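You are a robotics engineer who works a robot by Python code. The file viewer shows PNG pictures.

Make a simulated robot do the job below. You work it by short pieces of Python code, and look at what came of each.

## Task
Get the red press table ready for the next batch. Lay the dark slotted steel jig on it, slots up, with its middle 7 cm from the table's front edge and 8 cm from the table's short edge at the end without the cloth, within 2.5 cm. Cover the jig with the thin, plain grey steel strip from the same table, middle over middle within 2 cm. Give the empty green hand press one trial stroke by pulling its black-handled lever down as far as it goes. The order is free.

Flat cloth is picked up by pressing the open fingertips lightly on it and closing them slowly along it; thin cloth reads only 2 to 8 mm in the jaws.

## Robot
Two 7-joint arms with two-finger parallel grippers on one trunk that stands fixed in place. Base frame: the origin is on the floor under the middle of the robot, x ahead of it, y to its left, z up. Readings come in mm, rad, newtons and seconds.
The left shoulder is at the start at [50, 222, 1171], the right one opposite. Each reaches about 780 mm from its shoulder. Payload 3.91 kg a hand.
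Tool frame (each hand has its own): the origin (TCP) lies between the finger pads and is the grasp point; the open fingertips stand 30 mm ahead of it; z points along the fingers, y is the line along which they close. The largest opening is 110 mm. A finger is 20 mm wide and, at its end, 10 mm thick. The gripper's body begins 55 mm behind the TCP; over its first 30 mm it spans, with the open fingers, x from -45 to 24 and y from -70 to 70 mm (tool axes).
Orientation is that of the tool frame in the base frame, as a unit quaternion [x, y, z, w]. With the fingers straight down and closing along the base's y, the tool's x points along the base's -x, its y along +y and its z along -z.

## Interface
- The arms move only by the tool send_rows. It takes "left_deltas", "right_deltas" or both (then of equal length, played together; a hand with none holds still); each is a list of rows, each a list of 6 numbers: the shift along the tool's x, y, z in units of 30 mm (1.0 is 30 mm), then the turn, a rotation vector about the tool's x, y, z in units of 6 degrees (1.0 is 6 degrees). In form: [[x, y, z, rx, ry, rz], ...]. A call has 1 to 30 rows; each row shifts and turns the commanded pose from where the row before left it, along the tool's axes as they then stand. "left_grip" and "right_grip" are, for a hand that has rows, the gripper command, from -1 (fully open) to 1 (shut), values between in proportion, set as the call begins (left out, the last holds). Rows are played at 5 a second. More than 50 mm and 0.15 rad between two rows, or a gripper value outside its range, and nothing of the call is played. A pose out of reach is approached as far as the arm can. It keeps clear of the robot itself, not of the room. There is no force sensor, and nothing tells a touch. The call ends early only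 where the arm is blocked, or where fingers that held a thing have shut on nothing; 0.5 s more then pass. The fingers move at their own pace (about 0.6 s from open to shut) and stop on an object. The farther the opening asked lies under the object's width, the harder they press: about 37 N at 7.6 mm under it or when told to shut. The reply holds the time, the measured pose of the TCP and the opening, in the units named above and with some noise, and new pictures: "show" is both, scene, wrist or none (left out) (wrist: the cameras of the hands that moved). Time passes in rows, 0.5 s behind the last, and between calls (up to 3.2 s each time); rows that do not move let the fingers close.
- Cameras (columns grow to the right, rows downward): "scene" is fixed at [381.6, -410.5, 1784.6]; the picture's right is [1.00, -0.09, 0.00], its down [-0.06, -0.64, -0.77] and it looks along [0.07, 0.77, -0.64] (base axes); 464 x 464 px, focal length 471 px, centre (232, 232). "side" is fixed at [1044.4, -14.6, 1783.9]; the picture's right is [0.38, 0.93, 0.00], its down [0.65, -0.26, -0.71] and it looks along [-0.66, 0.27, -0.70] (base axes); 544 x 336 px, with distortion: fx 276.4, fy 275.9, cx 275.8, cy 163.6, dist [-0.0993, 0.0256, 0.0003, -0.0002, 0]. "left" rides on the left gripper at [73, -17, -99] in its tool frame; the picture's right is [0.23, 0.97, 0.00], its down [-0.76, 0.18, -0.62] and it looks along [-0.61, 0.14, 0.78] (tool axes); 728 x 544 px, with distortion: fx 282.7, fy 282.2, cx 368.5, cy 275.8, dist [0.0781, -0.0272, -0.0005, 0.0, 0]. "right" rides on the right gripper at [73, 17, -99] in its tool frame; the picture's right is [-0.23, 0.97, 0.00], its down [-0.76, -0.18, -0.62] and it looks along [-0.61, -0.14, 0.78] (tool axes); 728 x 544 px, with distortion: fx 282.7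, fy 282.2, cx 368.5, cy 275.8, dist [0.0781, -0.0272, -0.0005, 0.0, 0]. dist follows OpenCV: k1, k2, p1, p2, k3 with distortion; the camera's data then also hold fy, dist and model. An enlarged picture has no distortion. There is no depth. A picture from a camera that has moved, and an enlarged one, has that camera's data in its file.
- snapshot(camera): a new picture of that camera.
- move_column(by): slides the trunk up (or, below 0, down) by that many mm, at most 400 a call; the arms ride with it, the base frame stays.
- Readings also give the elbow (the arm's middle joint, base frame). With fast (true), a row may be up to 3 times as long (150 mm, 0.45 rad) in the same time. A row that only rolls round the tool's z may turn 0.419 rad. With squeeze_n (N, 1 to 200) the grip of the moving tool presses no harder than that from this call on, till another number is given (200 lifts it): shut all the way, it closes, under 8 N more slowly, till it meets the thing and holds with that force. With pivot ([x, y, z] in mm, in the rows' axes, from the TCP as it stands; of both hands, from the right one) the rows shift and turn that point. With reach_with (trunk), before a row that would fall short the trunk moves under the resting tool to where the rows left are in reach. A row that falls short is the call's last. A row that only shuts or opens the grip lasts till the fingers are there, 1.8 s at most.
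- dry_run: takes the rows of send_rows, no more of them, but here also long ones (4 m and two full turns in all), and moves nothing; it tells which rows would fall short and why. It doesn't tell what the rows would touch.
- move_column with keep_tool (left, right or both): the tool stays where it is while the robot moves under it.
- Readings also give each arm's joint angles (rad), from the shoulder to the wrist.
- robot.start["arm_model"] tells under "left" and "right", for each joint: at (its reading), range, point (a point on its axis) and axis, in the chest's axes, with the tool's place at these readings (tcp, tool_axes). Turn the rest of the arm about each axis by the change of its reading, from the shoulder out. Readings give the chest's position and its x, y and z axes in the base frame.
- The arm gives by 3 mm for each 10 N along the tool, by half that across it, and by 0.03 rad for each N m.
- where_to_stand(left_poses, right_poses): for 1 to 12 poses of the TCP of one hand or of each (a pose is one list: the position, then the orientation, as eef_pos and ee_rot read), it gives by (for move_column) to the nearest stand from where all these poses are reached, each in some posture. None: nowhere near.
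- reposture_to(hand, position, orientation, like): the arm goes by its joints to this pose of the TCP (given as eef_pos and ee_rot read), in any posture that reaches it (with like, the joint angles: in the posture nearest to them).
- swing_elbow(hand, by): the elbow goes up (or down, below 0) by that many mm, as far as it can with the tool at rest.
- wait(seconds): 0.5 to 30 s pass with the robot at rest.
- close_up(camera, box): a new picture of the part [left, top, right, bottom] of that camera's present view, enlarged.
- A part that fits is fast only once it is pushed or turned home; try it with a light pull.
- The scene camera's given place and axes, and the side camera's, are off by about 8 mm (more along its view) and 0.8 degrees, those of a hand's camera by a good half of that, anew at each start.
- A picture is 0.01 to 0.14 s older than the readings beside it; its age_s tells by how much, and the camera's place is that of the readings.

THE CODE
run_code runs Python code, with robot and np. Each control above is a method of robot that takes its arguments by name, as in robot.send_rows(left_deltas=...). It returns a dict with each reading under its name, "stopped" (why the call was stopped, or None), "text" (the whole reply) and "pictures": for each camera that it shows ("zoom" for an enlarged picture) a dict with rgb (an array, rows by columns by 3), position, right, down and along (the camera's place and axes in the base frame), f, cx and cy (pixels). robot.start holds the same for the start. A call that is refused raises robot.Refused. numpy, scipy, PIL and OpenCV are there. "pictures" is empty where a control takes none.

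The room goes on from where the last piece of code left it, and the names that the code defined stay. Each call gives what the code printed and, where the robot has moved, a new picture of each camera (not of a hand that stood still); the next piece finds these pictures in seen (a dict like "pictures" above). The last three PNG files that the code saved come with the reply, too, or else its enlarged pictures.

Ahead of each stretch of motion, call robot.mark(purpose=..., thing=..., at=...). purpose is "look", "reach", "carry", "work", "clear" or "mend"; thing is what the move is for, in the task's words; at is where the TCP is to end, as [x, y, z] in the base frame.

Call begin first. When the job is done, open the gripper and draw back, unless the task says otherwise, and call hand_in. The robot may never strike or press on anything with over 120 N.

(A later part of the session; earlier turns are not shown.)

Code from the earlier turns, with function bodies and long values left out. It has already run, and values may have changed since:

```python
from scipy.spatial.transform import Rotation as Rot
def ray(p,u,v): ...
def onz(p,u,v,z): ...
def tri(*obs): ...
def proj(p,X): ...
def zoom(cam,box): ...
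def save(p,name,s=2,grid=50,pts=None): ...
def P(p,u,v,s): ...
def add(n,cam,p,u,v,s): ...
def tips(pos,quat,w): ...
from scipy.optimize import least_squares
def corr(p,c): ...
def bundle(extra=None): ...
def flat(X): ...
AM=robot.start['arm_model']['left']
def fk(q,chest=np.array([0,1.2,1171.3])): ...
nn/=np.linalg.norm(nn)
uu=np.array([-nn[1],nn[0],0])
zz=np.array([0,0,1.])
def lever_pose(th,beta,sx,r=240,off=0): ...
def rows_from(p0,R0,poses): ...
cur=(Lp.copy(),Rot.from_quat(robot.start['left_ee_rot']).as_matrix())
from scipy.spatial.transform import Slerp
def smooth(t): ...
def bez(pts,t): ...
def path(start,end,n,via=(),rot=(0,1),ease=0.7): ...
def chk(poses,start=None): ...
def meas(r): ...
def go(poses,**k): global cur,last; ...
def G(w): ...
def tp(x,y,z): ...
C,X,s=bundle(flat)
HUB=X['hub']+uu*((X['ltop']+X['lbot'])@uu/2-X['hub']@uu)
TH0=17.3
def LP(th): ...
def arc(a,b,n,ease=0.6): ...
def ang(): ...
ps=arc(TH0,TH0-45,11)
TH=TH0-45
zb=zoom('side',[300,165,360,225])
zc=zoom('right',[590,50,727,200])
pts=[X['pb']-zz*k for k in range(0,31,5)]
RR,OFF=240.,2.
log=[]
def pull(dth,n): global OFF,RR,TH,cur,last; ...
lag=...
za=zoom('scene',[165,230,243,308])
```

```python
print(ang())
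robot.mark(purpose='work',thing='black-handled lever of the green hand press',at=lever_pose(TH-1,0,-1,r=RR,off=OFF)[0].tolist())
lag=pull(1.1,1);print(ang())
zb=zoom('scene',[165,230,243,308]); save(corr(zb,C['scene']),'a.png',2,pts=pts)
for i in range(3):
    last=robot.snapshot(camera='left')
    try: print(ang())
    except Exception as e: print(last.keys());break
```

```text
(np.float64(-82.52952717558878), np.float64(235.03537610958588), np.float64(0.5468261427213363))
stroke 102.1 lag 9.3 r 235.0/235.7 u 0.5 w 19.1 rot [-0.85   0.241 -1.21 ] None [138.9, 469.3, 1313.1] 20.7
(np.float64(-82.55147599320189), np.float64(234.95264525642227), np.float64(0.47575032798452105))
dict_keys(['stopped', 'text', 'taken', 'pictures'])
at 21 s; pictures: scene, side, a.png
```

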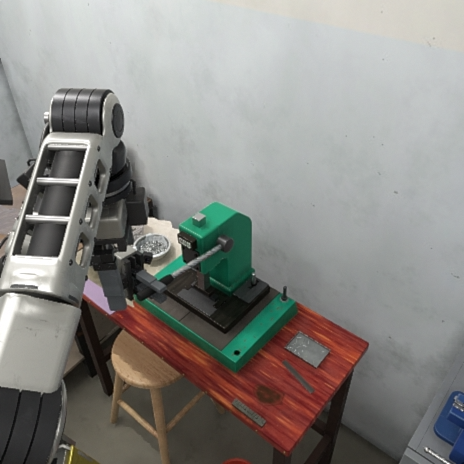

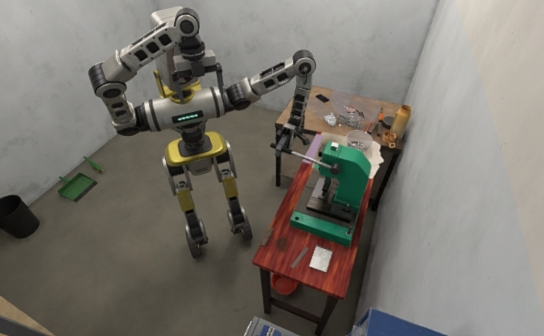

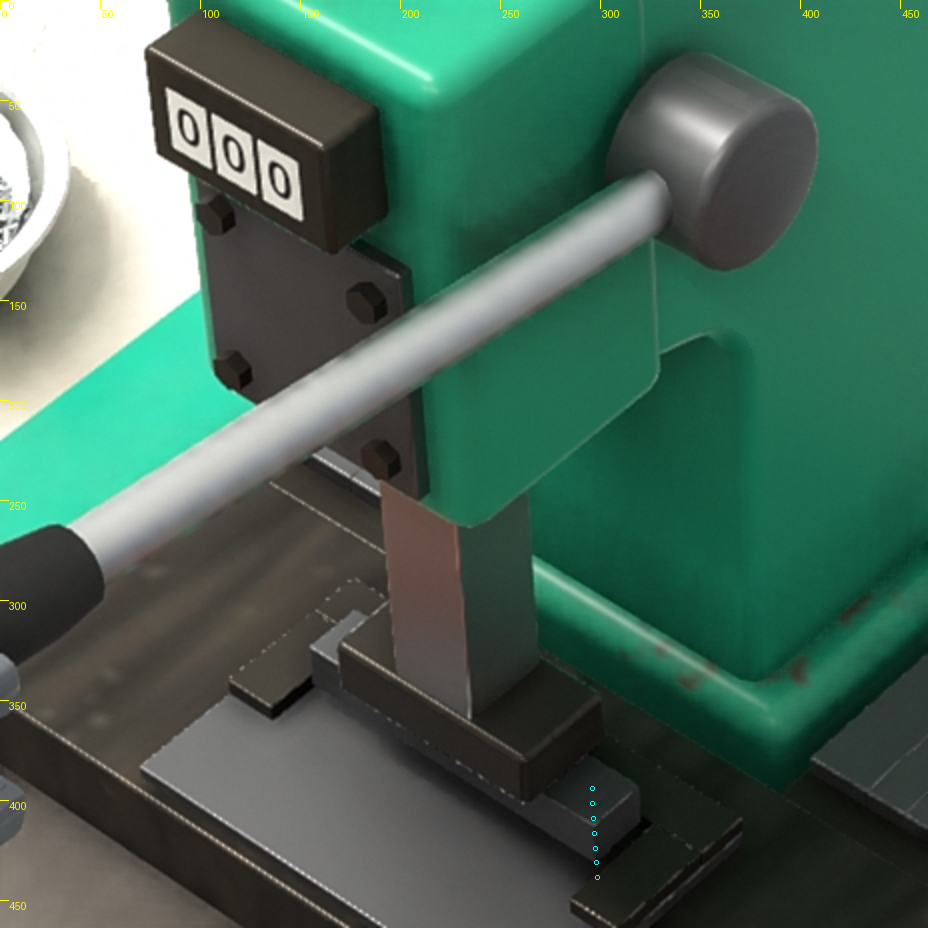

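```python
n=22;ps=[]
for i in range(1,n+1):
    t=0.6*smooth(i/n)+0.4*i/n; th=TH+(TH0-0.2-TH)*t; st=TH0-th
    ps.append(lever_pose(th,0,-1,r=np.interp(st,[0,45,65,85,100],[239,237.5,237,236.3,235.5]),off=np.interp(st,[0,45,100],[1,-0.3,-0.5])))
chk(ps)
robot.mark(purpose='work',thing='black-handled lever of the green hand press',at=ps[-1][0].tolist())
go(ps);print(ang())
zb=zoom('scene',[165,230,243,308]); save(corr(zb,C['scene']),'a.png',2,pts=pts)
```

```text
rows 22 max mm 24.892694531904922 max rad 0.10489218997814014
every row is in reach
t 25.6 stopped None pos [ 480.1  533.9 1227.8] err(tool) [-0.316 -0.434 -0.185] rot err deg [0.164 0.091 0.365] w 19.0 
  q [2.379, 0.716, 2.354, 0.97, 1.632, 1.829, 1.468] elbow [210.1, 429.0, 1321.2] chest [0.1, 0.3, 1170.9]
(np.float64(16.996091902015856), np.float64(239.31012251765583), np.float64(-0.8097157744195123))
at 26 s; pictures: scene, left, side, a.png
```

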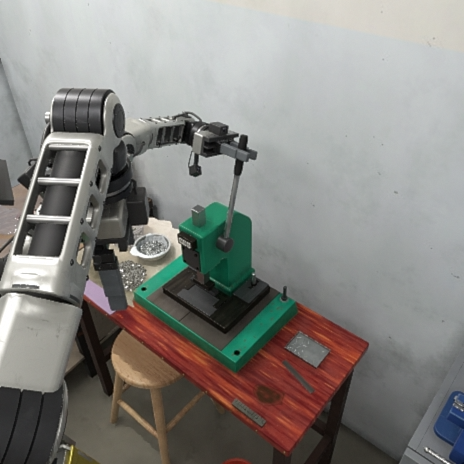

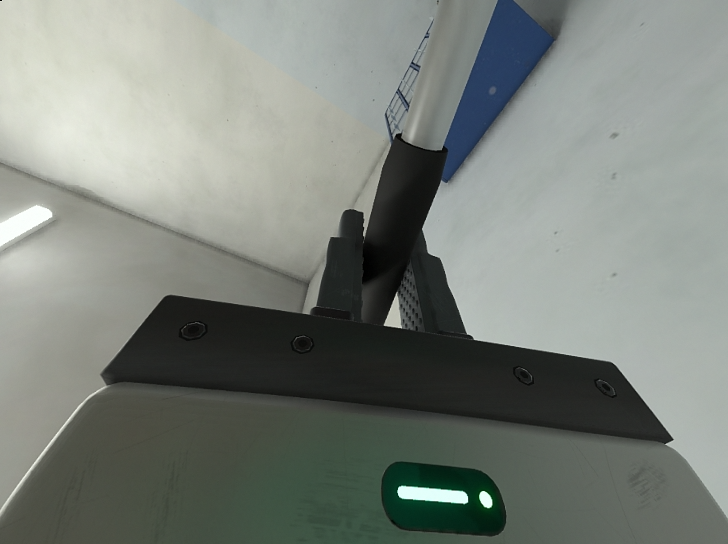

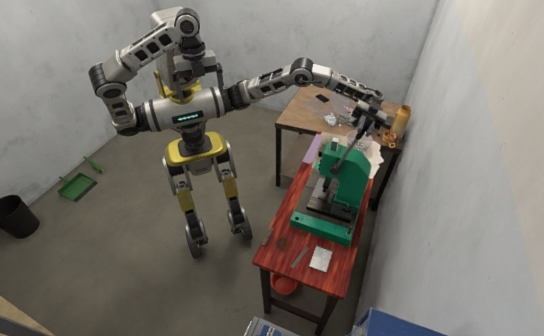

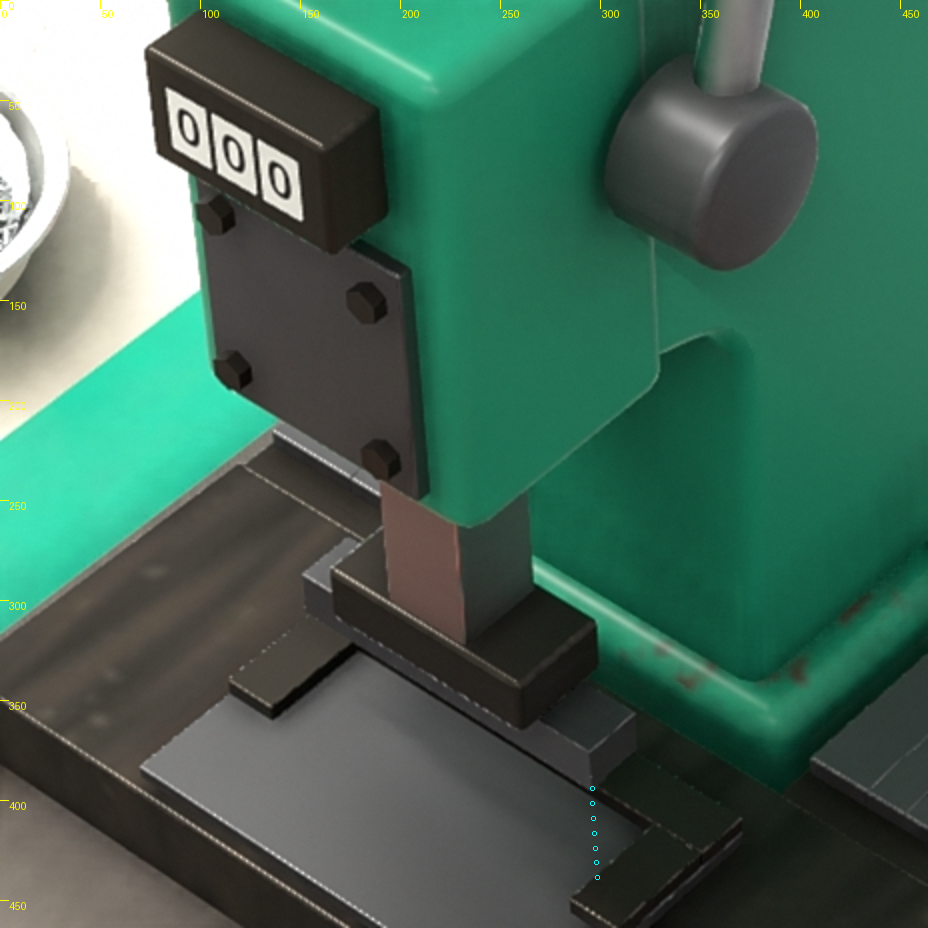

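```python
def UN(u,n,z): return uu*u+nn*n+zz*z
def un(p): return np.array([p@uu,p@nn,p[2]])
def down(xd):
    x=np.array([xd[0],xd[1],0.]);x/=np.linalg.norm(x);z=-zz;return np.array([x,np.cross(z,x),z]).T
J=np.mean([X[k] for k in('jA','jB','jC','jD')],0);Sx=np.mean([X[k] for k in('sE','sF','sG','sH')],0)
sd=X['sE']+X['sF']-X['sG']-X['sH'];jd=X['jA']+X['jB']-X['jC']-X['jD']
TG=UN(-325.5+80,436.5+70,749)
print(J,Sx,TG)
def pq(p,R): return [float(a) for a in np.r_[p,Rot.from_matrix(R).as_quat()]]
for sg in(1,-1):
    poses=[(np.r_[J[:2],749],down(sg*jd)),(TG,down(sg*uu)),(np.r_[Sx[:2],742],down(sg*sd)),(np.r_[Sx[:2],800],down(sg*sd)),(np.r_[J[:2],830],down(sg*jd))]
    print(sg,robot.where_to_stand(left_poses=[pq(*a) for a in poses])['text'])
    a=(cur[0]+uu*55+zz*5,cur[1])
    for zend in (1000,830):
        b=(np.r_[J[:2],zend],down(sg*jd))
        ps=[a]+path(a,b,24,via=[UN(130,480,1260),UN(-100,430,1180)])
        chk(ps)
```

```text
[459.034 180.187 727.461] [595.433 270.416 720.463] [530.782 187.305 749.   ]
1 by: -200.0
rows 25 max mm 55.22680508593627 max rad 0.08950279468216037
left hand would fall short: row 17, 18, 19, 20, 21, 22, 23, 24, 25 (row 17: the arm would meet the robot's body; short by 18.0 mm and 0.052 rad; another posture of the arm reaches the last pose; with reach_with the robot looks for a place from which the rows are in reach)
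rows 25 max mm 55.22680508593627 max rad 0.08950279468216037
left hand would fall short: row 16, 17, 18, 19, 20, 21, 22, 23, 24, 25 (row 16: the arm would meet the other arm; short by 23.0 mm and 0.052 rad; another posture of the arm reaches the last pose; with reach_with the robot looks for a place from which the rows are in reach)
-1 by: -200.0
rows 25 max mm 55.22680508593627 max rad 0.16426965291593154
left hand would fall short: row 12, 13, 14, 15, 16, 17, 18, 19, 20, 21, 22, 23, 24, 25 (row 12: the arm would meet the robot's body; short by 14.0 mm and 0.087 rad; another posture of the arm reaches the last pose; with reach_with the robot looks for a place from which the rows are in reach)
rows 25 max mm 55.22680508593627 max rad 0.16426965291593154
left hand would fall short: row 11, 12, 13, 14, 15, 16, 17, 18, 19, 20, 21, 22, 23, 24, 25 (row 11: joint 4 at its end (1 is at the shoulder); short by 17.0 mm and 0.07 rad; another posture of the arm reaches the last pose; with reach_with the robot looks for a place from which the rows are in reach)
at 26 s; pictures: scene, side
```

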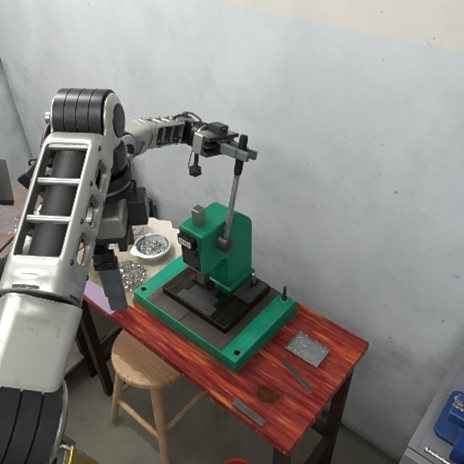

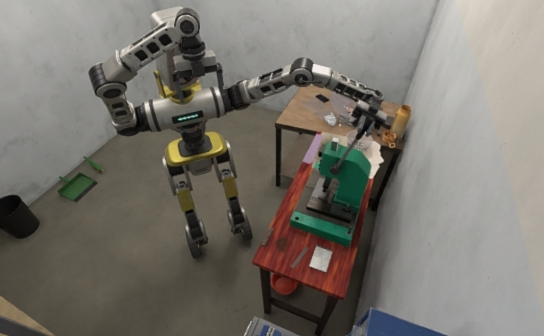

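```python
lo,hi=np.array(AM['range']).T
def ik(p,R,q0,chest,w=3.0,ez=None):
    def f(q):
        pp,RR_,pts=fk(q,chest)
        r=np.r_[pp-p,300*Rot.from_matrix(R.T@RR_).as_rotvec(),w*(q-q0)]
        if ez is not None: r=np.r_[r,0.2*(pts[3][2]-ez)]
        return r
    s=least_squares(f,np.clip(q0,lo+1e-3,hi-1e-3),bounds=(lo,hi));return s.x,np.linalg.norm(s.fun[:6])
q0=np.array(last['left_joint angles']);ch=np.array([0,1,1171.])
a=(cur[0]+uu*55+zz*5,cur[1]);b=(np.r_[J[:2],1000],down(jd))
ps=[a]+path(a,b,24,via=[UN(130,480,1260),UN(-100,430,1180)])
q=q0
for p,R in ps:
    q,e=ik(p,R,q,ch);pt=fk(q,ch)[2];print(un(p).round(),q.round(2),round(e,1),'elb',pt[3].round(),'wr',pt[5].round())
for dz in(-130,-160,-200):
  ch2=ch+[0,0,dz];qq=q
  for p,R in [(np.r_[J[:2],749],down(jd)),(TG,down(uu)),(np.r_[Sx[:2],800],down(sd)),(np.r_[Sx[:2],742],down(sd))]:
    qq,e=ik(p,R,qq,ch2);pt=fk(qq,ch2)[2];print(dz,un(p).round(),qq.round(2),round(e,1),'elb',pt[3].round(),un(pt[3]).round())
```

```text
[  89.  718. 1232.] [2.4  0.83 2.3  0.85 1.6  1.91 1.54] 0.0 elb [ 188.  453. 1303.] wr [ 306.  706. 1232.]
[  91.  709. 1233.] [2.44 0.8  2.25 0.91 1.58 1.92 1.5 ] 0.0 elb [ 186.  447. 1314.] wr [ 300.  702. 1238.]
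[  92.  696. 1235.] [2.49 0.75 2.19 0.99 1.55 1.93 1.46] 0.0 elb [ 185.  439. 1328.] wr [ 291.  694. 1246.]
[  93.  680. 1236.] [2.53 0.7  2.13 1.09 1.51 1.94 1.4 ] 0.0 elb [ 183.  427. 1344.] wr [ 280.  684. 1256.]
[  94.  661. 1237.] [2.57 0.63 2.06 1.19 1.47 1.96 1.34] 0.0 elb [ 182.  412. 1361.] wr [ 268.  671. 1267.]
[  93.  639. 1238.] [2.61 0.55 2.   1.3  1.42 1.96 1.27] 0.0 elb [ 182.  393. 1378.] wr [ 256.  654. 1279.]
[  89.  615. 1237.] [2.63 0.46 1.95 1.42 1.36 1.96 1.2 ] 0.0 elb [ 182.  371. 1394.] wr [ 245.  633. 1291.]
[  82.  590. 1235.] [2.65 0.36 1.91 1.54 1.31 1.95 1.13] 0.0 elb [ 184.  345. 1408.] wr [ 237.  608. 1303.]
[  71.  565. 1232.] [2.66 0.25 1.88 1.66 1.26 1.92 1.07] 0.0 elb [ 187.  315. 1419.] wr [ 231.  579. 1313.]
[  56.  541. 1225.] [2.66 0.13 1.87 1.78 1.22 1.89 1.02] 0.0 elb [ 192.  282. 1427.] wr [ 231.  547. 1320.]
[  37.  519. 1216.] [2.64 0.01 1.88 1.89 1.2  1.84 0.99] 0.0 elb [ 197.  246. 1430.] wr [ 236.  513. 1325.]
[  16.  500. 1205.] [ 2.62 -0.11  1.89  1.97  1.19  1.79  0.98] 0.0 elb [ 203.  210. 1427.] wr [ 245.  477. 1326.]
[  -8.  484. 1191.] [ 2.6  -0.23  1.92  2.04  1.21  1.74  0.99] 0.0 elb [ 209.  173. 1419.] wr [ 259.  442. 1325.]
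[ -32.  472. 1175.] [ 2.56 -0.35  1.96  2.09  1.24  1.69  1.02] 0.0 elb [ 213.  139. 1406.] wr [ 277.  407. 1321.]
[ -56.  463. 1158.] [ 2.64 -0.4   2.13  2.12  1.21  1.53  1.1 ] 0.0 elb [ 194.  122. 1412.] wr [ 296.  374. 1314.]
[ -79.  456. 1140.] [ 2.73 -0.4   2.33  2.12  1.15  1.34  1.21] 0.0 elb [ 175.  120. 1421.] wr [ 317.  343. 1304.]
[-101.  451. 1121.] [ 2.75 -0.4   2.49  2.1   1.11  1.2   1.31] 0.0 elb [ 170.  118. 1423.] wr [ 339.  313. 1293.]
[-121.  448. 1102.] [ 2.71 -0.4   2.57  2.05  1.07  1.12  1.38] 7.0 elb [ 181.  117. 1417.] wr [ 361.  295. 1279.]
[-139.  447. 1083.] [ 2.62 -0.4   2.57  1.97  1.05  1.12  1.42] 24.5 elb [ 203.  117. 1404.] wr [ 387.  291. 1265.]
[-155.  447. 1065.] [ 2.53 -0.4   2.57  1.89  1.03  1.12  1.47] 38.6 elb [ 223.  117. 1389.] wr [ 413.  285. 1250.]
[-169.  447. 1048.] [ 2.45 -0.4   2.57  1.8   1.    1.12  1.53] 49.3 elb [ 241.  117. 1374.] wr [ 437.  277. 1236.]
[-180.  448. 1032.] [ 2.37 -0.4   2.57  1.71  0.97  1.13  1.59] 57.0 elb [ 256.  117. 1359.] wr [ 459.  269. 1222.]
[-189.  449. 1019.] [ 2.3  -0.4   2.57  1.63  0.93  1.14  1.65] 62.1 elb [ 268.  117. 1345.] wr [ 478.  260. 1209.]
[-195.  450. 1008.] [ 2.25 -0.4   2.57  1.56  0.9   1.14  1.71] 65.1 elb [ 277.  117. 1333.] wr [ 493.  252. 1198.]
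[-200.  451. 1000.] [ 2.21 -0.4   2.57  1.51  0.87  1.15  1.75] 66.7 elb [ 283.  117. 1324.] wr [ 503.  245. 1190.]
-130 [-200.  451.  749.] [ 1.91 -0.4   2.57  1.45  1.05  0.93  1.67] 60.8 elb [ 318.  117. 1118.] [-144.  307. 1118.]
-130 [-246.  506.  749.] [ 1.85 -0.4   2.57  1.2   0.89  0.95  1.93] 15.8 elb [ 322.  117. 1101.] [-147.  310. 1101.]
-130 [-233.  611.  800.] [ 1.81 -0.17  2.48  0.85  0.76  1.15  1.73] 0.1 elb [ 341.  184. 1095.] [-113.  370. 1095.]
-130 [-233.  611.  742.] [ 1.67 -0.15  2.49  0.77  0.77  1.08  1.75] 0.0 elb [ 346.  192. 1055.] [-111.  380. 1055.]
-160 [-200.  451.  749.] [ 1.99 -0.4   2.57  1.48  1.01  0.98  1.68] 63.9 elb [ 311.  117. 1109.] [-139.  302. 1109.]
-160 [-246.  506.  749.] [ 1.91 -0.4   2.57  1.22  0.87  1.    1.94] 19.2 elb [ 318.  117. 1089.] [-143.  306. 1089.]
-160 [-233.  611.  800.] [ 1.87 -0.18  2.49  0.87  0.74  1.19  1.73] 0.1 elb [ 337.  182. 1083.] [-111.  366. 1083.]
-160 [-233.  611.  742.] [ 1.75 -0.16  2.5   0.82  0.75  1.11  1.74] 0.0 elb [ 344.  188. 1047.] [-112.  375. 1047.]
-200 [-200.  451.  749.] [ 2.09 -0.4   2.57  1.5   0.95  1.05  1.7 ] 66.3 elb [ 300.  117. 1095.] [-131.  294. 1095.]
-200 [-246.  506.  749.] [ 2.   -0.4   2.57  1.23  0.84  1.08  1.95] 21.9 elb [ 310.  117. 1072.] [-138.  301. 1072.]
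-200 [-233.  611.  800.] [ 1.94 -0.18  2.49  0.87  0.7   1.26  1.74] 0.1 elb [ 331.  182. 1064.] [-107.  362. 1064.]
-200 [-233.  611.  742.] [ 1.84 -0.17  2.51  0.86  0.72  1.16  1.74] 0.0 elb [ 339.  185. 1034.] [-111.  370. 1034.]
at 26 s; pictures: none, as the robot has not moved
```

```python
boxes=[([45,560,915],[140,780,1066]),([75,605,1060],[108,637,1100]),([20,625,975],[50,672,1022]),([-110,525,716],[290,795,800]),([30,600,800],[150,780,920])]
def clear(p,R,pt=None):
    P_=[(p+R@np.array(v),r_) for v,r_ in [((0,25,25),12),((0,-25,25),12),((0,25,-20),14),((0,-25,-20),14),((0,50,-80),32),((0,-50,-80),32),((-35,0,-75),25),((73,-17,-99),28),((0,0,-130),50),((0,0,-190),55)]]
    if pt is not None: P_+=[(pt[3]+(pt[5]-pt[3])*t,60) for t in(0,.25,.5,.75)]
    m=1e9
    for x,r_ in P_:
        y=un(x)
        for l,h in boxes: m=min(m,np.linalg.norm(y-np.clip(y,l,h))-r_)
    return m
def sim(ps,q,ch,verbose=False):
    mc=1e9;me=0;m2=9
    for p,R in ps:
        q,e=ik(p,R,q,ch);pt=fk(q,ch)[2];c=clear(p,R,pt);mc=min(mc,c);me=max(me,e);m2=min(m2,q[1])
        if verbose: print(un(p).round(),q.round(2),round(e,1),'elb',pt[3].round(),'wr',pt[5].round(),round(c))
    return q,round(mc),round(me,1),round(m2,2),pt[3].round()
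for zend in (950,830):
 for via in ([UN(130,440,1260),UN(0,400,1050)],[UN(130,420,1280),UN(60,380,1000)]):
  for r0 in (0.2,0.4,0.55):
    b=(np.r_[J[:2],zend],down(jd))
    ps=[a]+path(a,b,26,via=via,rot=(r0,1),ease=0.4)
    print(zend,r0,sim(ps,q0,ch));chk(ps)
```

```text
950 0.2 (array([ 2.094, -0.401,  2.566,  1.503,  0.95 ,  1.054,  1.703]), 62, np.float64(66.3), np.float64(-0.4), array([ 299.,  117., 1296.]))
rows 27 max mm 55.22680508593627 max rad 0.09192363148862114
left hand would fall short: row 20, 21, 22, 23, 24, 25, 26, 27 (row 20: the arm would meet the other arm; short by 5.0 mm and 0.017 rad; another posture of the arm reaches the last pose; with reach_with the robot looks for a place from which the rows are in reach)
950 0.4 (array([ 2.094, -0.401,  2.566,  1.503,  0.95 ,  1.054,  1.703]), 50, np.float64(66.3), np.float64(-0.4), array([ 299.,  117., 1296.]))
rows 27 max mm 55.22680508593627 max rad 0.1224430774298835
left hand would fall short: row 21, 22, 23, 24, 25, 26, 27 (row 21: the arm would meet the other arm; short by 23.0 mm and 0.105 rad; another posture of the arm reaches the last pose; with reach_with the robot looks for a place from which the rows are in reach)
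950 0.55 (array([ 2.094, -0.401,  2.566,  1.504,  0.95 ,  1.054,  1.703]), 41, np.float64(66.3), np.float64(-0.4), array([ 299.,  117., 1296.]))
rows 27 max mm 55.22680508593627 max rad 0.1629986674551351
left hand would fall short: row 22, 23, 24, 25, 26, 27 (row 22: the arm would meet the other arm; short by 23.0 mm and 0.157 rad; another posture of the arm reaches the last pose; with reach_with the robot looks for a place from which the rows are in reach)
950 0.2 (array([ 2.094, -0.401,  2.566,  1.503,  0.95 ,  1.054,  1.703]), 59, np.float64(66.3), np.float64(-0.4), array([ 299.,  117., 1296.]))
rows 27 max mm 55.22680508593627 max rad 0.09192363148862114
left hand would fall short: row 21, 22, 23, 24, 25, 26, 27 (row 21: the arm would meet the other arm; short by 28.0 mm and 0.087 rad; another posture of the arm reaches the last pose; with reach_with the robot looks for a place from which the rows are in reach)
950 0.4 (array([ 2.094, -0.401,  2.566,  1.504,  0.95 ,  1.054,  1.703]), 54, np.float64(66.3), np.float64(-0.4), array([ 299.,  117., 1296.]))
rows 27 max mm 55.22680508593627 max rad 0.1224430774298835
left hand would fall short: row 21, 22, 23, 24, 25, 26, 27 (row 21: the arm would meet the other arm; short by 17.0 mm and 0.07 rad; another posture of the arm reaches the last pose; with reach_with the robot looks for a place from which the rows are in reach)
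950 0.55 (array([ 2.094, -0.401,  2.566,  1.504,  0.95 ,  1.054,  1.703]), 49, np.float64(66.3), np.float64(-0.4), array([ 299.,  117., 1296.]))
rows 27 max mm 55.22680508593627 max rad 0.1629986674551351
left hand would fall short: row 22, 23, 24, 25, 26, 27 (row 22: the arm would meet the other arm; short by 14.0 mm and 0.105 rad; another posture of the arm reaches the last pose; with reach_with the robot looks for a place from which the rows are in reach)
830 0.2 (array([ 1.78 , -0.401,  2.566,  1.388,  1.1  ,  0.847,  1.669]), 41, np.float64(53.7), np.float64(-0.4), array([ 326.,  117., 1213.]))
rows 27 max mm 55.22680508593627 max rad 0.09192363148862114
left hand would fall short: row 19, 20, 21, 22, 23, 24, 25, 26, 27 (row 19: the arm would meet the other arm; short by 7.0 mm and 0.017 rad; another posture of the arm reaches the last pose; with reach_with the robot looks for a place from which the rows are in reach)
830 0.4 (array([ 1.78 , -0.401,  2.566,  1.388,  1.1  ,  0.847,  1.669]), 37, np.float64(53.3), np.float64(-0.4), array([ 326.,  117., 1213.]))
rows 27 max mm 55.22680508593627 max rad 0.1224430774298835
left hand would fall short: row 20, 21, 22, 23, 24, 25, 26, 27 (row 20: the arm would meet the other arm; short by 3.0 mm and 0.017 rad; another posture of the arm reaches the last pose; with reach_with the robot looks for a place from which the rows are in reach)
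830 0.55 (array([ 1.78 , -0.401,  2.566,  1.388,  1.1  ,  0.847,  1.669]), 33, np.float64(53.3), np.float64(-0.4), array([ 326.,  117., 1213.]))
rows 27 max mm 55.22680508593627 max rad 0.1629986674551351
left hand would fall short: row 23, 24, 25, 26, 27 (row 23: the arm would meet the robot's body; short by 22.0 mm and 0.14 rad; another posture of the arm reaches the last pose; with reach_with the robot looks for a place from which the rows are in reach)
830 0.2 (array([ 1.78 , -0.401,  2.566,  1.388,  1.1  ,  0.847,  1.669]), 51, np.float64(53.6), np.float64(-0.4), array([ 326.,  117., 1213.]))
rows 27 max mm 55.22680508593627 max rad 0.09192363148862114
left hand would fall short: row 20, 21, 22, 23, 24, 25, 26, 27 (row 20: the arm would meet the other arm; short by 29.0 mm and 0.087 rad; another posture of the arm reaches the last pose; with reach_with the robot looks for a place from which the rows are in reach)
830 0.4 (array([ 1.78 , -0.401,  2.566,  1.388,  1.1  ,  0.847,  1.669]), 45, np.float64(53.3), np.float64(-0.4), array([ 326.,  117., 1213.]))
rows 27 max mm 55.22680508593627 max rad 0.1224430774298835
left hand would fall short: row 21, 22, 23, 24, 25, 26, 27 (row 21: the arm would meet the other arm; short by 13.0 mm and 0.052 rad; another posture of the arm reaches the last pose; with reach_with the robot looks for a place from which the rows are in reach)
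830 0.55 (array([ 1.78 , -0.401,  2.566,  1.388,  1.1  ,  0.847,  1.669]), 42, np.float64(53.3), np.float64(-0.4), array([ 326.,  117., 1213.]))
rows 27 max mm 55.22680508593627 max rad 0.1629986674551351
left hand would fall short: row 23, 24, 25, 26, 27 (row 23: the arm would meet the robot's body; short by 10.0 mm and 0.052 rad; another posture of the arm reaches the last pose; with reach_with the robot looks for a place from which the rows are in reach)
at 26 s; pictures: scene, side
```

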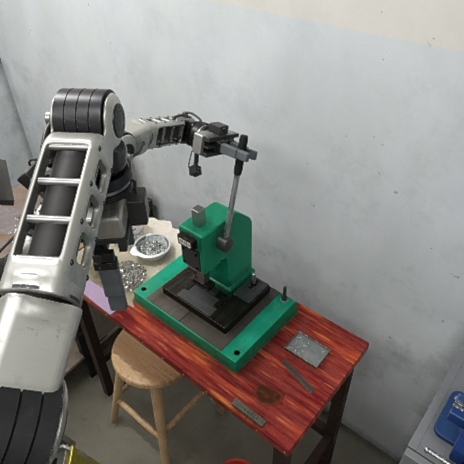

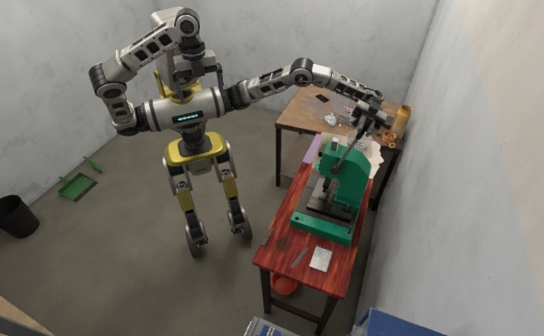

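```python
def ik_e(p,R,q0,chest,ey):
    def f(q):
        pp,RR_,pts=fk(q,chest)
        return np.r_[pp-p,300*Rot.from_matrix(R.T@RR_).as_rotvec(),0.3*(pts[3][1]-ey)]
    return least_squares(f,q0,bounds=(lo,hi)).x
b=(np.r_[J[:2],950],down(jd))
for ey in(340,370):
  qb=ik_e(*b,np.array([1.8,.5,1.9,1.5,-.5,1.2,1.0]),ch,ey);print('qb',qb,fk(qb,ch)[0],fk(qb,ch)[2][3])
  ch2=ch+[0,0,-130];seq=[(np.r_[J[:2],820],down(jd)),(np.r_[J[:2],749],down(jd)),(TG,down(uu)),(np.r_[Sx[:2],800],down(sd)),(np.r_[Sx[:2],742],down(sd)),(TG+zz*10,down(uu))]
  ps=[x for s_,e_ in zip(seq[:-1],seq[1:]) for x in path(s_,e_,3)]
  sim(ps,qb,ch2,ey==340); print(sim(ps,qb,ch2))
  for nm,zm in((620,1235),(560,1225),(520,1200)):
    Rm=Slerp([0,1],Rot.from_matrix([cur[1],b[1]]))(0.25).as_matrix()
    m=(UN(70,nm,zm),Rm)
    ps=[a]+path(a,m,8,via=[UN(105,680,1235)])
    qm,*o=sim(ps,q0,ch)
    cl=[clear(*fk(qm+(qb-qm)*t,ch)) for t in np.linspace(0,1,11)]
    print(nm,qm,o,np.round(cl)); print(np.array([un(fk(qm+(qb-qm)*t,ch)[0]) for t in np.linspace(0,1,9)]).round().T)
```

```text
qb [ 2.094 -0.401  2.566  1.503  0.949  1.054  1.703] [490.644 226.441 947.579] [ 299.369  116.903 1295.542]
[-200.  451.  800.] [ 2.04 -0.4   2.57  1.49  0.98  1.02  1.69] 65.4 elb [ 305.  117. 1153.] wr [503. 244. 985.] 90
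[-200.  451.  769.] [ 1.96 -0.4   2.57  1.47  1.02  0.96  1.68] 63.0 elb [ 313.  117. 1132.] wr [502. 241. 952.] 73
[-200.  451.  749.] [ 1.91 -0.4   2.57  1.45  1.05  0.93  1.67] 60.8 elb [ 318.  117. 1118.] wr [501. 238. 931.] 65
[-212.  467.  749.] [ 1.89 -0.4   2.57  1.37  1.    0.94  1.76] 49.1 elb [ 319.  117. 1113.] wr [516. 226. 932.] 66
[-233.  491.  749.] [ 1.86 -0.4   2.57  1.26  0.93  0.95  1.87] 29.3 elb [ 321.  117. 1105.] wr [535. 209. 935.] 58
[-246.  506.  749.] [ 1.85 -0.4   2.57  1.2   0.89  0.95  1.93] 15.8 elb [ 322.  117. 1101.] wr [545. 200. 937.] 58
[-242.  536.  763.] [ 1.88 -0.38  2.56  1.19  0.86  0.95  1.86] 0.0 elb [ 323.  123. 1109.] wr [549. 211. 953.] 57
[-237.  582.  786.] [ 1.84 -0.26  2.51  1.01  0.79  1.06  1.77] 0.0 elb [ 334.  158. 1104.] wr [577. 247. 976.] 71
[-233.  611.  800.] [ 1.81 -0.17  2.49  0.85  0.75  1.15  1.73] 0.0 elb [ 341.  184. 1095.] wr [595. 270. 990.] 82
[-233.  611.  784.] [ 1.77 -0.17  2.49  0.83  0.76  1.13  1.73] 0.0 elb [ 343.  186. 1085.] wr [595. 270. 974.] 68
[-233.  611.  758.] [ 1.71 -0.15  2.5   0.8   0.76  1.1   1.74] 0.0 elb [ 345.  189. 1067.] wr [595. 270. 948.] 47
[-233.  611.  742.] [ 1.67 -0.14  2.5   0.77  0.76  1.08  1.75] 0.0 elb [ 346.  192. 1055.] wr [595. 270. 932.] 35
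[-237.  582.  747.] [ 1.75 -0.24  2.52  0.96  0.8   1.01  1.78] 0.0 elb [ 340.  163. 1078.] wr [577. 247. 937.] 41
[-242.  536.  754.] [ 1.85 -0.38  2.56  1.18  0.87  0.94  1.86] 0.0 elb [ 324.  124. 1104.] wr [549. 211. 944.] 51
[-246.  506.  759.] [ 1.87 -0.4   2.57  1.21  0.88  0.97  1.93] 17.1 elb [ 321.  117. 1107.] wr [546. 201. 947.] 64
(array([ 1.871, -0.401,  2.566,  1.205,  0.884,  0.966,  1.935]), 35, np.float64(65.4), np.float64(-0.4), array([ 321.,  117., 1107.]))
620 [2.593 0.393 1.963 1.407 1.346 1.92  1.21 ] [84, np.float64(0.0), np.float64(0.39), array([ 196.,  354., 1396.])] [110.  93.  79.  70.  61.  62.  73.  78.  92. 114. 132.]
[[  70.   26.  -15.  -54.  -90. -121. -149. -171. -189.]
 [ 620.  622.  620.  613.  601.  585.  564.  538.  506.]
 [1235. 1214. 1187. 1155. 1118. 1079. 1036.  992.  948.]]
560 [2.664 0.261 1.895 1.709 1.271 1.924 1.039] [84, np.float64(0.0), np.float64(0.26), array([ 186.,  318., 1419.])] [103.  93.  89.  78.  68.  63.  65.  67.  83. 109. 132.]
[[  70.   34.   -1.  -35.  -69. -101. -132. -162. -189.]
 [ 560.  567.  572.  573.  570.  563.  551.  532.  506.]
 [1225. 1202. 1175. 1145. 1111. 1074. 1034.  992.  948.]]
520 [2.679 0.211 1.866 1.908 1.215 1.901 0.882] [84, np.float64(0.0), np.float64(0.21), array([ 183.,  304., 1425.])] [ 96.  81.  69.  58.  57.  62.  55.  57.  75. 105. 132.]
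[[  70.   41.   11.  -19.  -51.  -84. -119. -154. -189.]
 [ 520.  531.  540.  546.  550.  549.  542.  528.  506.]
 [1200. 1179. 1154. 1127. 1097. 1064. 1028.  989.  948.]]
qb [ 2.094 -0.401  2.566  1.503  0.949  1.054  1.703] [490.644 226.442 947.579] [ 299.369  116.903 1295.542]
(array([ 1.871, -0.401,  2.566,  1.205,  0.884,  0.966,  1.935]), 35, np.float64(65.4), np.float64(-0.4), array([ 321.,  117., 1107.]))
620 [2.593 0.393 1.963 1.407 1.346 1.92  1.21 ] [84, np.float64(0.0), np.float64(0.39), array([ 196.,  354., 1396.])] [110.  93.  79.  70.  61.  62.  73.  78.  92. 114. 132.]
[[  70.   26.  -15.  -54.  -90. -121. -149. -171. -189.]
 [ 620.  622.  620.  613.  601.  585.  564.  538.  506.]
 [1235. 1214. 1187. 1155. 1118. 1079. 1036.  992.  948.]]
560 [2.664 0.261 1.895 1.709 1.271 1.924 1.039] [84, np.float64(0.0), np.float64(0.26), array([ 186.,  318., 1419.])] [103.  93.  89.  78.  68.  63.  65.  67.  83. 109. 132.]
[[  70.   34.   -1.  -35.  -69. -101. -132. -162. -189.]
 [ 560.  567.  572.  573.  570.  563.  551.  532.  506.]
 [1225. 1202. 1175. 1145. 1111. 1074. 1034.  992.  948.]]
520 [2.679 0.211 1.866 1.908 1.215 1.901 0.882] [84, np.float64(0.0), np.float64(0.21), array([ 183.,  304., 1425.])] [ 96.  81.  69.  58.  57.  62.  55.  57.  75. 105. 132.]
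[[  70.   41.   11.  -19.  -51.  -84. -119. -154. -189.]
 [ 520.  531.  540.  546.  550.  549.  542.  528.  506.]
 [1200. 1179. 1154. 1127. 1097. 1064. 1028.  989.  948.]]
at 26 s; pictures: none, as the robot has not moved
```

```python
def segd(x,a_,b_):
    t=np.clip((x-a_)@(b_-a_)/((b_-a_)@(b_-a_)),0,1);return np.linalg.norm(x-a_-t*(b_-a_))
caps=[(HUB,X['ltop'],12),(np.array([274,0,1340.]),np.array([274,110,1340.]),20),(np.array([274,10,1440.]),np.array([274,100,1440.]),45),(np.array([274,54,1440.]),np.array([274,54,1560.]),55),(np.array([200,72,1465.]),np.array([200,72,1500.]),30),
      (np.array([0,0,700.]),np.array([0,0,1550.]),130)]
def clear2(p,R,pt):
    P_=[(p+R@np.array(v),r_) for v,r_ in [((0,25,25),12),((0,-25,25),12),((0,25,-20),14),((0,-25,-20),14),((0,50,-80),32),((0,-50,-80),32),((-35,0,-75),25),((73,-17,-99),28),((0,0,-130),50),((0,0,-190),55)]]
    P_+=[(pt[3]+(pt[5]-pt[3])*t,55) for t in(0,.25,.5,.75)]
    m=1e9
    for x,r_ in P_:
        y=un(x);m=min(m,830-y[1]-r_+15)
        for l,h in boxes: m=min(m,np.linalg.norm(y-np.clip(y,l,h))-r_)
        for a_,b_,rr in caps: m=min(m,segd(x,a_,b_)-r_-rr)
    return m
def jline(qa,qb,n=15):
    F=[fk(qa+(qb-qa)*t,ch) for t in np.linspace(0,1,n)];Pp=np.array([f[0] for f in F])
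    return dict(L=round(np.linalg.norm(np.diff(Pp,axis=0),axis=1).sum()),dev=round(max(segd(x,Pp[0],Pp[-1]) for x in Pp)),cl=round(min(clear2(*f) for f in F[1:])),rot=round(sum(np.degrees(Rot.from_matrix(f[1].T@g[1]).magnitude()) for f,g in zip(F[:-1],F[1:]))),sink=round(min(Pp[0,2],Pp[-1,2])-Pp[:,2].min()))
def ik3(p,R,q3,chest,seed):
    def f(q):
        pp,RR_,pts=fk(q,chest);return np.r_[pp-p,300*Rot.from_matrix(R.T@RR_).as_rotvec(),100*(q[2]-q3)]
    s=least_squares(f,np.clip(seed,lo+.01,hi-.01),bounds=(lo,hi));return s.x,np.linalg.norm(s.fun)
ends=[]
for sg in(1,-1):
  for q3 in(0.5,0,-0.5,-1,-1.5,-2):
    found=[]
    for s5,s6 in((0,-1.5),(1.2,-1.5),(2.6,1.5),(-2,1.5)):
      for s7 in(-2,0,2):
        q,e=ik3(np.r_[J[:2],950],down(sg*jd),q3,ch,np.array([0.8,0.2,q3,1.5,s5,s6,s7]))
        if e<1 and not any(np.abs(q-f).max()<.05 for f in found): found.append(q)
    ends+=[(sg,q) for q in found]
qa,_=ik(*a,q0,ch)
m=(UN(70,560,1225),Slerp([0,1],Rot.from_matrix([cur[1],b[1]]))(0.25).as_matrix());qm=sim([a]+path(a,m,8,via=[UN(105,680,1235)]),q0,ch)[0]
for sg,q in ends: print(sg,q.round(2),fk(q,ch)[2][3].round(),jline(qa,q),jline(qm,q))
```

```text
1 [ 1.08  0.64 -1.    1.72  1.21 -1.87  0.12] [ 274.  388. 1063.] {'L': 2250, 'dev': 498, 'cl': 31, 'rot': 464, 'sink': 0} {'L': 2165, 'dev': 516, 'cl': 33, 'rot': 436, 'sink': 0}
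1 [ 1.44  0.74 -1.5   1.72  1.47 -1.57  0.19] [ 282.  408. 1142.] {'L': 2395, 'dev': 557, 'cl': 41, 'rot': 459, 'sink': 0} {'L': 2293, 'dev': 580, 'cl': 7, 'rot': 432, 'sink': 0}
1 [ 1.44  0.74 -1.5   1.72 -1.67  1.57 -2.95] [ 282.  408. 1142.] {'L': 1879, 'dev': 503, 'cl': 25, 'rot': 298, 'sink': 0} {'L': 1547, 'dev': 430, 'cl': -40, 'rot': 195, 'sink': 0}
1 [ 1.81  0.68 -2.    1.72  1.72 -1.28  0.18] [ 287.  397. 1221.] {'L': 2494, 'dev': 618, 'cl': 43, 'rot': 453, 'sink': 0} {'L': 2384, 'dev': 640, 'cl': -64, 'rot': 427, 'sink': 0}
1 [ 1.81  0.68 -2.    1.72 -1.42  1.28 -2.96] [ 287.  397. 1221.] {'L': 2034, 'dev': 567, 'cl': -40, 'rot': 309, 'sink': 0} {'L': 1687, 'dev': 497, 'cl': -57, 'rot': 201, 'sink': 0}
-1 [ 1.08  0.64 -1.    1.72 -1.93  1.87  0.12] [ 274.  388. 1063.] {'L': 1706, 'dev': 443, 'cl': 28, 'rot': 320, 'sink': 0} {'L': 1398, 'dev': 363, 'cl': 4, 'rot': 258, 'sink': 0}
-1 [ 1.44  0.74 -1.5   1.72  1.47 -1.57 -2.95] [ 282.  408. 1142.] {'L': 2395, 'dev': 557, 'cl': 37, 'rot': 530, 'sink': 0} {'L': 2293, 'dev': 580, 'cl': 19, 'rot': 469, 'sink': 0}
-1 [ 1.44  0.74 -1.5   1.72 -1.67  1.57  0.19] [ 282.  408. 1142.] {'L': 1879, 'dev': 503, 'cl': 16, 'rot': 320, 'sink': 0} {'L': 1547, 'dev': 430, 'cl': -23, 'rot': 253, 'sink': 0}
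-1 [ 1.81  0.68 -2.    1.72  1.72 -1.28 -2.96] [ 287.  397. 1221.] {'L': 2494, 'dev': 618, 'cl': 40, 'rot': 519, 'sink': 0} {'L': 2384, 'dev': 640, 'cl': -74, 'rot': 456, 'sink': 0}
-1 [ 1.81  0.68 -2.    1.72 -1.42  1.28  0.18] [ 287.  397. 1221.] {'L': 2034, 'dev': 567, 'cl': -31, 'rot': 321, 'sink': 0} {'L': 1686, 'dev': 497, 'cl': -54, 'rot': 251, 'sink': 0}
at 26 s; pictures: none, as the robot has not moved
```

```python
def ikfree(p,R,q3,chest,seed):
    def f(q):
        pp,RR_,pts=fk(q,chest);return np.r_[pp-p,300*Rot.from_matrix(R.T@RR_).as_rotvec(),100*(q[2]-q3)]
    s=least_squares(f,seed);return s.x,np.linalg.norm(s.fun)
PS={'jig':(np.r_[J[:2],749],down(jd)),'jigpre':(np.r_[J[:2],800],down(jd)),'tg':(TG,down(uu)),'strip':(np.r_[Sx[:2],745],down(sd)),'strippre':(np.r_[Sx[:2],785],down(sd))}
for dz in(69,0,-60,-130):
  for nm,(p,R) in PS.items():
    for q3,seed in((2.56,[1.7,-.3,2.5,1.2,.9,1,1.7]),(0.35,[0.5,-.2,.35,1.2,2.8,1.7,1.7]),(0.7,[0.5,-.2,.7,1.2,2.5,1.7,1.7])):
        q,e=ikfree(p,R,q3,ch+[0,0,dz],np.array(seed))
        print(dz,nm,q.round(2),round(e,1),'OK' if e<1 and (q>lo).all() and (q<hi).all() else '--',fk(q,ch+[0,0,dz])[2][3].round())
```

```text
69 jig [ 1.41 -0.44  2.56  1.17  1.18  0.55  1.76] 0.0 -- [ 318.  107. 1180.]
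69 jig [ 0.4  -0.32  0.35  1.17  2.72  1.48  2.17] 0.0 OK [177. 137. 984.]
69 jig [ 0.5  -0.49  0.7   1.17  2.45  1.37  2.  ] 0.0 -- [ 193.   95. 1012.]
69 jigpre [ 1.57 -0.51  2.56  1.36  1.26  0.61  1.67] 0.0 -- [ 315.   87. 1222.]
69 jigpre [ 0.4  -0.37  0.35  1.36  2.68  1.63  2.12] 0.0 OK [176. 121. 990.]
69 jigpre [ 0.53 -0.57  0.7   1.36  2.39  1.5   1.92] 0.0 -- [ 193.   74. 1025.]
69 tg [ 1.27 -0.24  2.56  0.64  0.75  0.75  2.18] 0.0 OK [ 324.  162. 1139.]
69 tg [ 0.71 -0.18  0.35  0.64  2.77  1.31  2.3 ] 0.0 OK [ 257.  177. 1030.]
69 tg [ 0.77 -0.27  0.7   0.64  2.46  1.26  2.2 ] 0.0 OK [ 263.  156. 1043.]
69 strip [1.11 0.04 2.56 0.14 0.65 0.94 1.97] 34.9 -- [ 308.  246. 1093.]
69 strip [0.99 0.05 0.35 0.14 2.85 1.07 2.  ] 34.9 -- [ 308.  246. 1093.]
69 strip [1.   0.03 0.7  0.14 2.51 1.05 1.97] 34.9 -- [ 308.  246. 1093.]
69 strippre [1.17 0.04 2.56 0.14 0.64 1.03 1.98] 18.5 -- [ 317.  246. 1109.]
69 strippre [1.05 0.05 0.35 0.14 2.84 1.15 2.  ] 18.5 -- [ 317.  246. 1109.]
69 strippre [1.06 0.03 0.7  0.14 2.5  1.14 1.98] 18.5 -- [ 317.  246. 1109.]
0 jig [ 1.62 -0.53  2.56  1.41  1.27  0.64  1.65] 0.0 -- [ 312.   81. 1167.]
0 jig [ 0.41 -0.39  0.35  1.41  2.66  1.69  2.1 ] 0.0 OK [178. 116. 924.]
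0 jig [ 0.54 -0.59  0.7   1.41  2.37  1.54  1.9 ] 0.0 -- [194.  67. 962.]
0 jigpre [ 1.77 -0.59  2.56  1.53  1.28  0.72  1.63] 0.0 -- [ 302.   66. 1204.]
0 jigpre [ 0.45 -0.44  0.35  1.53  2.59  1.83  2.04] 0.0 -- [186. 104. 934.]
0 jigpre [ 0.6  -0.66  0.7   1.53  2.29  1.66  1.84] 0.0 -- [201.  52. 979.]
0 tg [ 1.52 -0.35  2.56  0.98  0.89  0.75  2.01] 0.0 OK [ 332.  130. 1140.]
0 tg [ 0.67 -0.25  0.35  0.98  2.73  1.58  2.22] 0.0 OK [244. 155. 955.]
0 tg [ 0.76 -0.4   0.7   0.98  2.42  1.49  2.08] 0.0 OK [253. 120. 978.]
0 strip [1.22 0.04 2.56 0.14 0.63 1.09 1.98] 7.9 -- [ 323.  247. 1052.]
0 strip [1.1  0.06 0.35 0.14 2.84 1.21 2.  ] 7.9 -- [ 323.  247. 1052.]
0 strip [1.11 0.04 0.7  0.14 2.5  1.2  1.98] 7.9 -- [ 323.  247. 1052.]
0 strippre [ 1.39 -0.03  2.56  0.41  0.66  1.06  1.89] 0.0 OK [ 340.  225. 1102.]
0 strippre [1.04 0.01 0.35 0.41 2.85 1.43 1.96] 0.0 OK [ 316.  234. 1035.]
0 strippre [ 1.07 -0.05  0.7   0.41  2.51  1.39  1.89] 0.0 OK [ 319.  222. 1042.]
-60 jig [ 1.79 -0.6   2.56  1.55  1.28  0.73  1.63] 0.0 -- [ 299.   64. 1150.]
-60 jig [ 0.46 -0.44  0.35  1.55  2.58  1.85  2.03] 0.0 -- [188. 102. 876.]
-60 jig [ 0.61 -0.66  0.7   1.55  2.28  1.68  1.83] 0.0 -- [202.  50. 922.]
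-60 jigpre [ 1.93 -0.64  2.56  1.64  1.24  0.82  1.64] 0.0 -- [ 285.   53. 1182.]
-60 jigpre [ 0.54 -0.48  0.35  1.64  2.5   1.98  1.98] 0.0 -- [203.  92. 891.]
-60 jigpre [ 0.7  -0.71  0.7   1.64  2.19  1.78  1.78] 0.0 -- [212.  39. 941.]
-60 tg [ 1.7  -0.42  2.56  1.16  0.94  0.81  1.94] 0.0 -- [ 327.  113. 1129.]
-60 tg [ 0.69 -0.3   0.35  1.16  2.69  1.76  2.17] 0.0 OK [248. 143. 903.]
-60 tg [ 0.8  -0.47  0.7   1.16  2.36  1.64  2.01] 0.0 -- [256. 100. 933.]
-60 strip [ 1.48 -0.06  2.56  0.54  0.68  1.04  1.84] 0.0 OK [ 345.  215. 1068.]
-60 strip [ 1.01 -0.01  0.35  0.54  2.84  1.52  1.94] 0.0 OK [312. 228. 968.]
-60 strip [ 1.06 -0.09  0.7   0.54  2.5   1.48  1.85] 0.0 OK [317. 209. 978.]
-60 strippre [ 1.61 -0.11  2.56  0.7   0.69  1.04  1.79] 0.0 OK [ 348.  203. 1107.]
-60 strippre [ 1.   -0.03  0.35  0.7   2.83  1.66  1.91] 0.0 OK [311. 220. 967.]
-60 strippre [ 1.07 -0.14  0.7   0.7   2.48  1.61  1.8 ] 0.0 OK [317. 195. 981.]
-130 jig [ 1.98 -0.66  2.56  1.66  1.22  0.85  1.64] 0.0 -- [ 279.   50. 1123.]
-130 jig [ 0.57 -0.49  0.35  1.66  2.47  2.02  1.96] 0.0 -- [209.  90. 827.]
-130 jig [ 0.73 -0.72  0.7   1.67  2.16  1.82  1.76] 0.0 -- [216.  36. 879.]
-130 jigpre [ 2.12 -0.68  2.56  1.71  1.15  0.95  1.67] 0.0 -- [ 262.   44. 1151.]
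-130 jigpre [ 0.67 -0.51  0.35  1.71  2.39  2.14  1.91] 0.0 -- [228.  84. 846.]
-130 jigpre [ 0.84 -0.75  0.7   1.71  2.07  1.92  1.71] 0.0 -- [229.  30. 901.]
-130 tg [ 1.88 -0.47  2.56  1.29  0.94  0.91  1.91] 0.0 -- [ 313.   99. 1107.]
-130 tg [ 0.77 -0.33  0.35  1.29  2.63  1.94  2.12] 0.0 OK [261. 132. 851.]
-130 tg [ 0.89 -0.52  0.7   1.29  2.28  1.8   1.94] 0.0 -- [266.  86. 887.]
-130 strip [ 1.69 -0.13  2.56  0.77  0.69  1.07  1.77] 0.0 OK [ 346.  197. 1061.]
-130 strip [ 1.02 -0.05  0.35  0.77  2.82  1.75  1.9 ] 0.0 OK [314. 217. 902.]
-130 strip [ 1.09 -0.16  0.7   0.77  2.46  1.68  1.77] 0.0 OK [319. 188. 918.]
-130 strippre [ 1.79 -0.14  2.56  0.84  0.68  1.11  1.76] 0.0 OK [ 343.  191. 1090.]
-130 strippre [ 1.06 -0.06  0.35  0.84  2.8   1.85  1.88] 0.0 OK [319. 214. 913.]
-130 strippre [ 1.14 -0.18  0.7   0.84  2.42  1.78  1.75] 0.0 OK [324. 182. 931.]
at 26 s; pictures: none, as the robot has not moved
```

```python
from scipy.optimize import minimize
import time
AX=np.array(AM['axis']);AX/=np.linalg.norm(AX,axis=1)[:,None];PT=np.array(AM['point']);AT=np.array(AM['at'])
KK=np.array([[[0,-a_[2],a_[1]],[a_[2],0,-a_[0]],[-a_[1],a_[0],0]] for a_ in AX]);K2=KK@KK
def fkv(Q):
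    N=len(Q);R=np.tile(np.eye(3),(N,1,1));t=np.zeros((N,3));pts=[]
    for i in range(7):
        pts.append(R@PT[i]+t+ch);d=(Q[:,i]-AT[i])[:,None,None]
        Ri=np.eye(3)+np.sin(d)*KK[i]+(1-np.cos(d))*K2[i]
        t=t+np.einsum('nij,nj->ni',R,PT[i]-Ri@PT[i]);R=R@Ri
    return R@np.array(AM['tcp'])+t+ch,R@np.array(AM['tool_axes']).T,pts
SV=np.array([(0,25,25),(0,-25,25),(0,25,-20),(0,-25,-20),(0,50,-80),(0,-50,-80),(-35,0,-75),(73,-17,-99),(0,0,-130),(0,0,-190)],float);SR=np.array([12,12,14,14,32,32,25,28,50,55,55,55,55,55.])
UNM=np.array([uu,nn,zz])
def clv(p,R,pt):
    x=np.concatenate([p[:,None]+np.einsum('nij,kj->nki',R,SV),pt[3][:,None]+(pt[5]-pt[3])[:,None]*np.array([0,.25,.5,.75])[None,:,None]],1)
    y=x@UNM.T;m=845-y[...,1]
    for l,h in boxes: m=np.minimum(m,np.linalg.norm(y-np.clip(y,l,h),axis=2))
    for a_,b_,rr in caps:
        t=np.clip((x-a_)@(b_-a_)/((b_-a_)@(b_-a_)),0,1);m=np.minimum(m,np.linalg.norm(x-a_-t[...,None]*(b_-a_),axis=2)-rr)
    return (m-SR).min(1)
NS=14
def evalp(W):
    Q=np.concatenate([W[i]+(W[i+1]-W[i])*np.linspace(0,1,NS)[:,None] for i in range(len(W)-1)])
    p,R,pt=fkv(Q);L=np.sqrt((np.diff(p,axis=0)**2).sum(1)+1e-6).sum()
    rot=np.sqrt((np.diff(R,axis=0)**2).sum((1,2))/2+1e-10).sum();c=clv(p,R,pt);dev=[]
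    for i in range(len(W)-1):
        s_=p[i*NS:(i+1)*NS];d=s_[-1]-s_[0];t=np.clip((s_-s_[0])@d/(d@d+1e-6),0,1);dev.append(np.linalg.norm(s_-s_[0]-t[:,None]*d,axis=1).max())
    sink=[min(p[i*NS,2],p[(i+1)*NS-1,2])-p[i*NS:(i+1)*NS,2].min() for i in range(len(W)-1)]
    return L,rot,c,np.array(dev),np.array(sink),p
a=(cur[0]+uu*55+zz*5,cur[1])
t0=time.time();rng=np.random.default_rng(0);sols=[]
for k in(1,2):
  for ei in(0,1,5,7):
    qe=ends[ei][1];best=None
    def cost(x):
        L,rot,c,dev,sink,_=evalp(np.vstack([qa,x.reshape(-1,7),qe]))
        need=np.minimum(55,15+8*np.arange(len(c)))
        return L+80*rot+0.3*(np.maximum(0,need-c)**2).sum()+0.3*(np.maximum(0,dev-150)**2).sum()+(np.maximum(0,sink-25)**2).sum()
    for tr_ in range(4):
        x0=np.array([qa+(qe-qa)*(i+1)/(k+1) for i in range(k)])+rng.normal(0,.4,(k,7))
        if tr_%2: x0[:,3]=0.2
        s=minimize(cost,np.clip(x0,lo+.08,hi-.08).ravel(),bounds=list(zip(np.tile(lo+.08,k),np.tile(hi-.08,k))),method='L-BFGS-B',options=dict(maxiter=70))
        if best is None or s.fun<best.fun: best=s
    W=np.vstack([qa,best.x.reshape(-1,7),qe]);L,rot,c,dev,sink,p=evalp(W);sols.append(W)
    print(k,ei,ends[ei][0],round(best.fun),round(L),round(np.degrees(rot)),round(c[5:].min()),dev.round(),round(time.time()-t0));print(W.round(2));print(p[NS-1::NS].round())
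```

```text
1 0 1 2484 1426 513 37 [140. 157.] 4
[[ 2.4   0.83  2.3   0.85  1.6   1.91  1.54]
 [ 1.64 -0.32 -0.39  0.11  1.05  1.3  -1.28]
 [ 1.08  0.64 -1.    1.72  1.21 -1.87  0.12]]
[[ 660.  119. 1395.]
 [ 459.  180.  950.]]
1 1 1 2171 1476 457 47 [150. 153.] 8
[[ 2.4   0.83  2.3   0.85  1.6   1.91  1.54]
 [ 1.2  -0.17 -1.56  0.59  1.97  1.8   0.46]
 [ 1.44  0.74 -1.5   1.72  1.47 -1.57  0.19]]
[[ 607.   51. 1138.]
 [ 459.  180.  950.]]
1 5 -1 2050 1234 419 37 [104. 152.] 9
[[ 2.4   0.83  2.3   0.85  1.6   1.91  1.54]
 [ 1.67 -0.28 -0.5   0.11  1.01  1.93  1.33]
 [ 1.08  0.64 -1.    1.72 -1.93  1.87  0.12]]
[[ 539.  154. 1399.]
 [ 459.  180.  950.]]
1 7 -1 1933 1322 425 50 [121. 152.] 11
[[ 2.4   0.83  2.3   0.85  1.6   1.91  1.54]
 [ 1.63 -0.31 -0.63  0.11  0.92  1.93  1.  ]
 [ 1.44  0.74 -1.5   1.72 -1.67  1.57  0.19]]
[[ 533.  104. 1389.]
 [ 459.  180.  950.]]
2 0 1 2055 1241 469 37 [ 97. 104. 151.] 19
[[ 2.4   0.83  2.3   0.85  1.6   1.91  1.54]
 [ 1.95  0.19 -0.74  0.13  2.45  1.93  0.42]
 [ 0.43  0.21 -0.43  1.2   0.77  0.88  0.23]
 [ 1.08  0.64 -1.    1.72  1.21 -1.87  0.12]]
[[ 514.  479. 1355.]
 [ 604.  213. 1012.]
 [ 459.  180.  950.]]
2 1 1 1838 1173 465 49 [110. 125.  42.] 28
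[[ 2.4   0.83  2.3   0.85  1.6   1.91  1.54]
 [ 1.69  0.05 -1.62  0.11  2.57  1.93  0.94]
 [ 1.64  1.39 -1.69  2.04  1.38 -0.06  0.35]
 [ 1.44  0.74 -1.5   1.72  1.47 -1.57  0.19]]
[[ 565.  368. 1337.]
 [ 517.  244. 1140.]
 [ 459.  180.  950.]]
2 5 -1 1704 930 428 37 [68. 62. 74.] 36
[[ 2.4   0.83  2.3   0.85  1.6   1.91  1.54]
 [ 2.06  0.28  0.07  0.11  1.76  1.93  1.99]
 [ 0.51  0.18  0.19  1.24 -0.95  1.93  0.38]
 [ 1.08  0.64 -1.    1.72 -1.93  1.87  0.12]]
[[ 463.  534. 1366.]
 [ 442.  186. 1043.]
 [ 459.  180.  950.]]
2 7 -1 1665 1018 441 50 [ 70.  28. 141.] 44
[[ 2.4   0.83  2.3   0.85  1.6   1.91  1.54]
 [ 1.95  0.15 -0.09  0.11  1.59  1.93  1.88]
 [ 1.39  0.41 -0.29  0.32  0.12  1.93  1.08]
 [ 1.44  0.74 -1.5   1.72 -1.67  1.57  0.19]]
[[ 490.  474. 1387.]
 [ 525.  361. 1323.]
 [ 459.  180.  950.]]
at 26 s; pictures: none, as the robot has not moved
```

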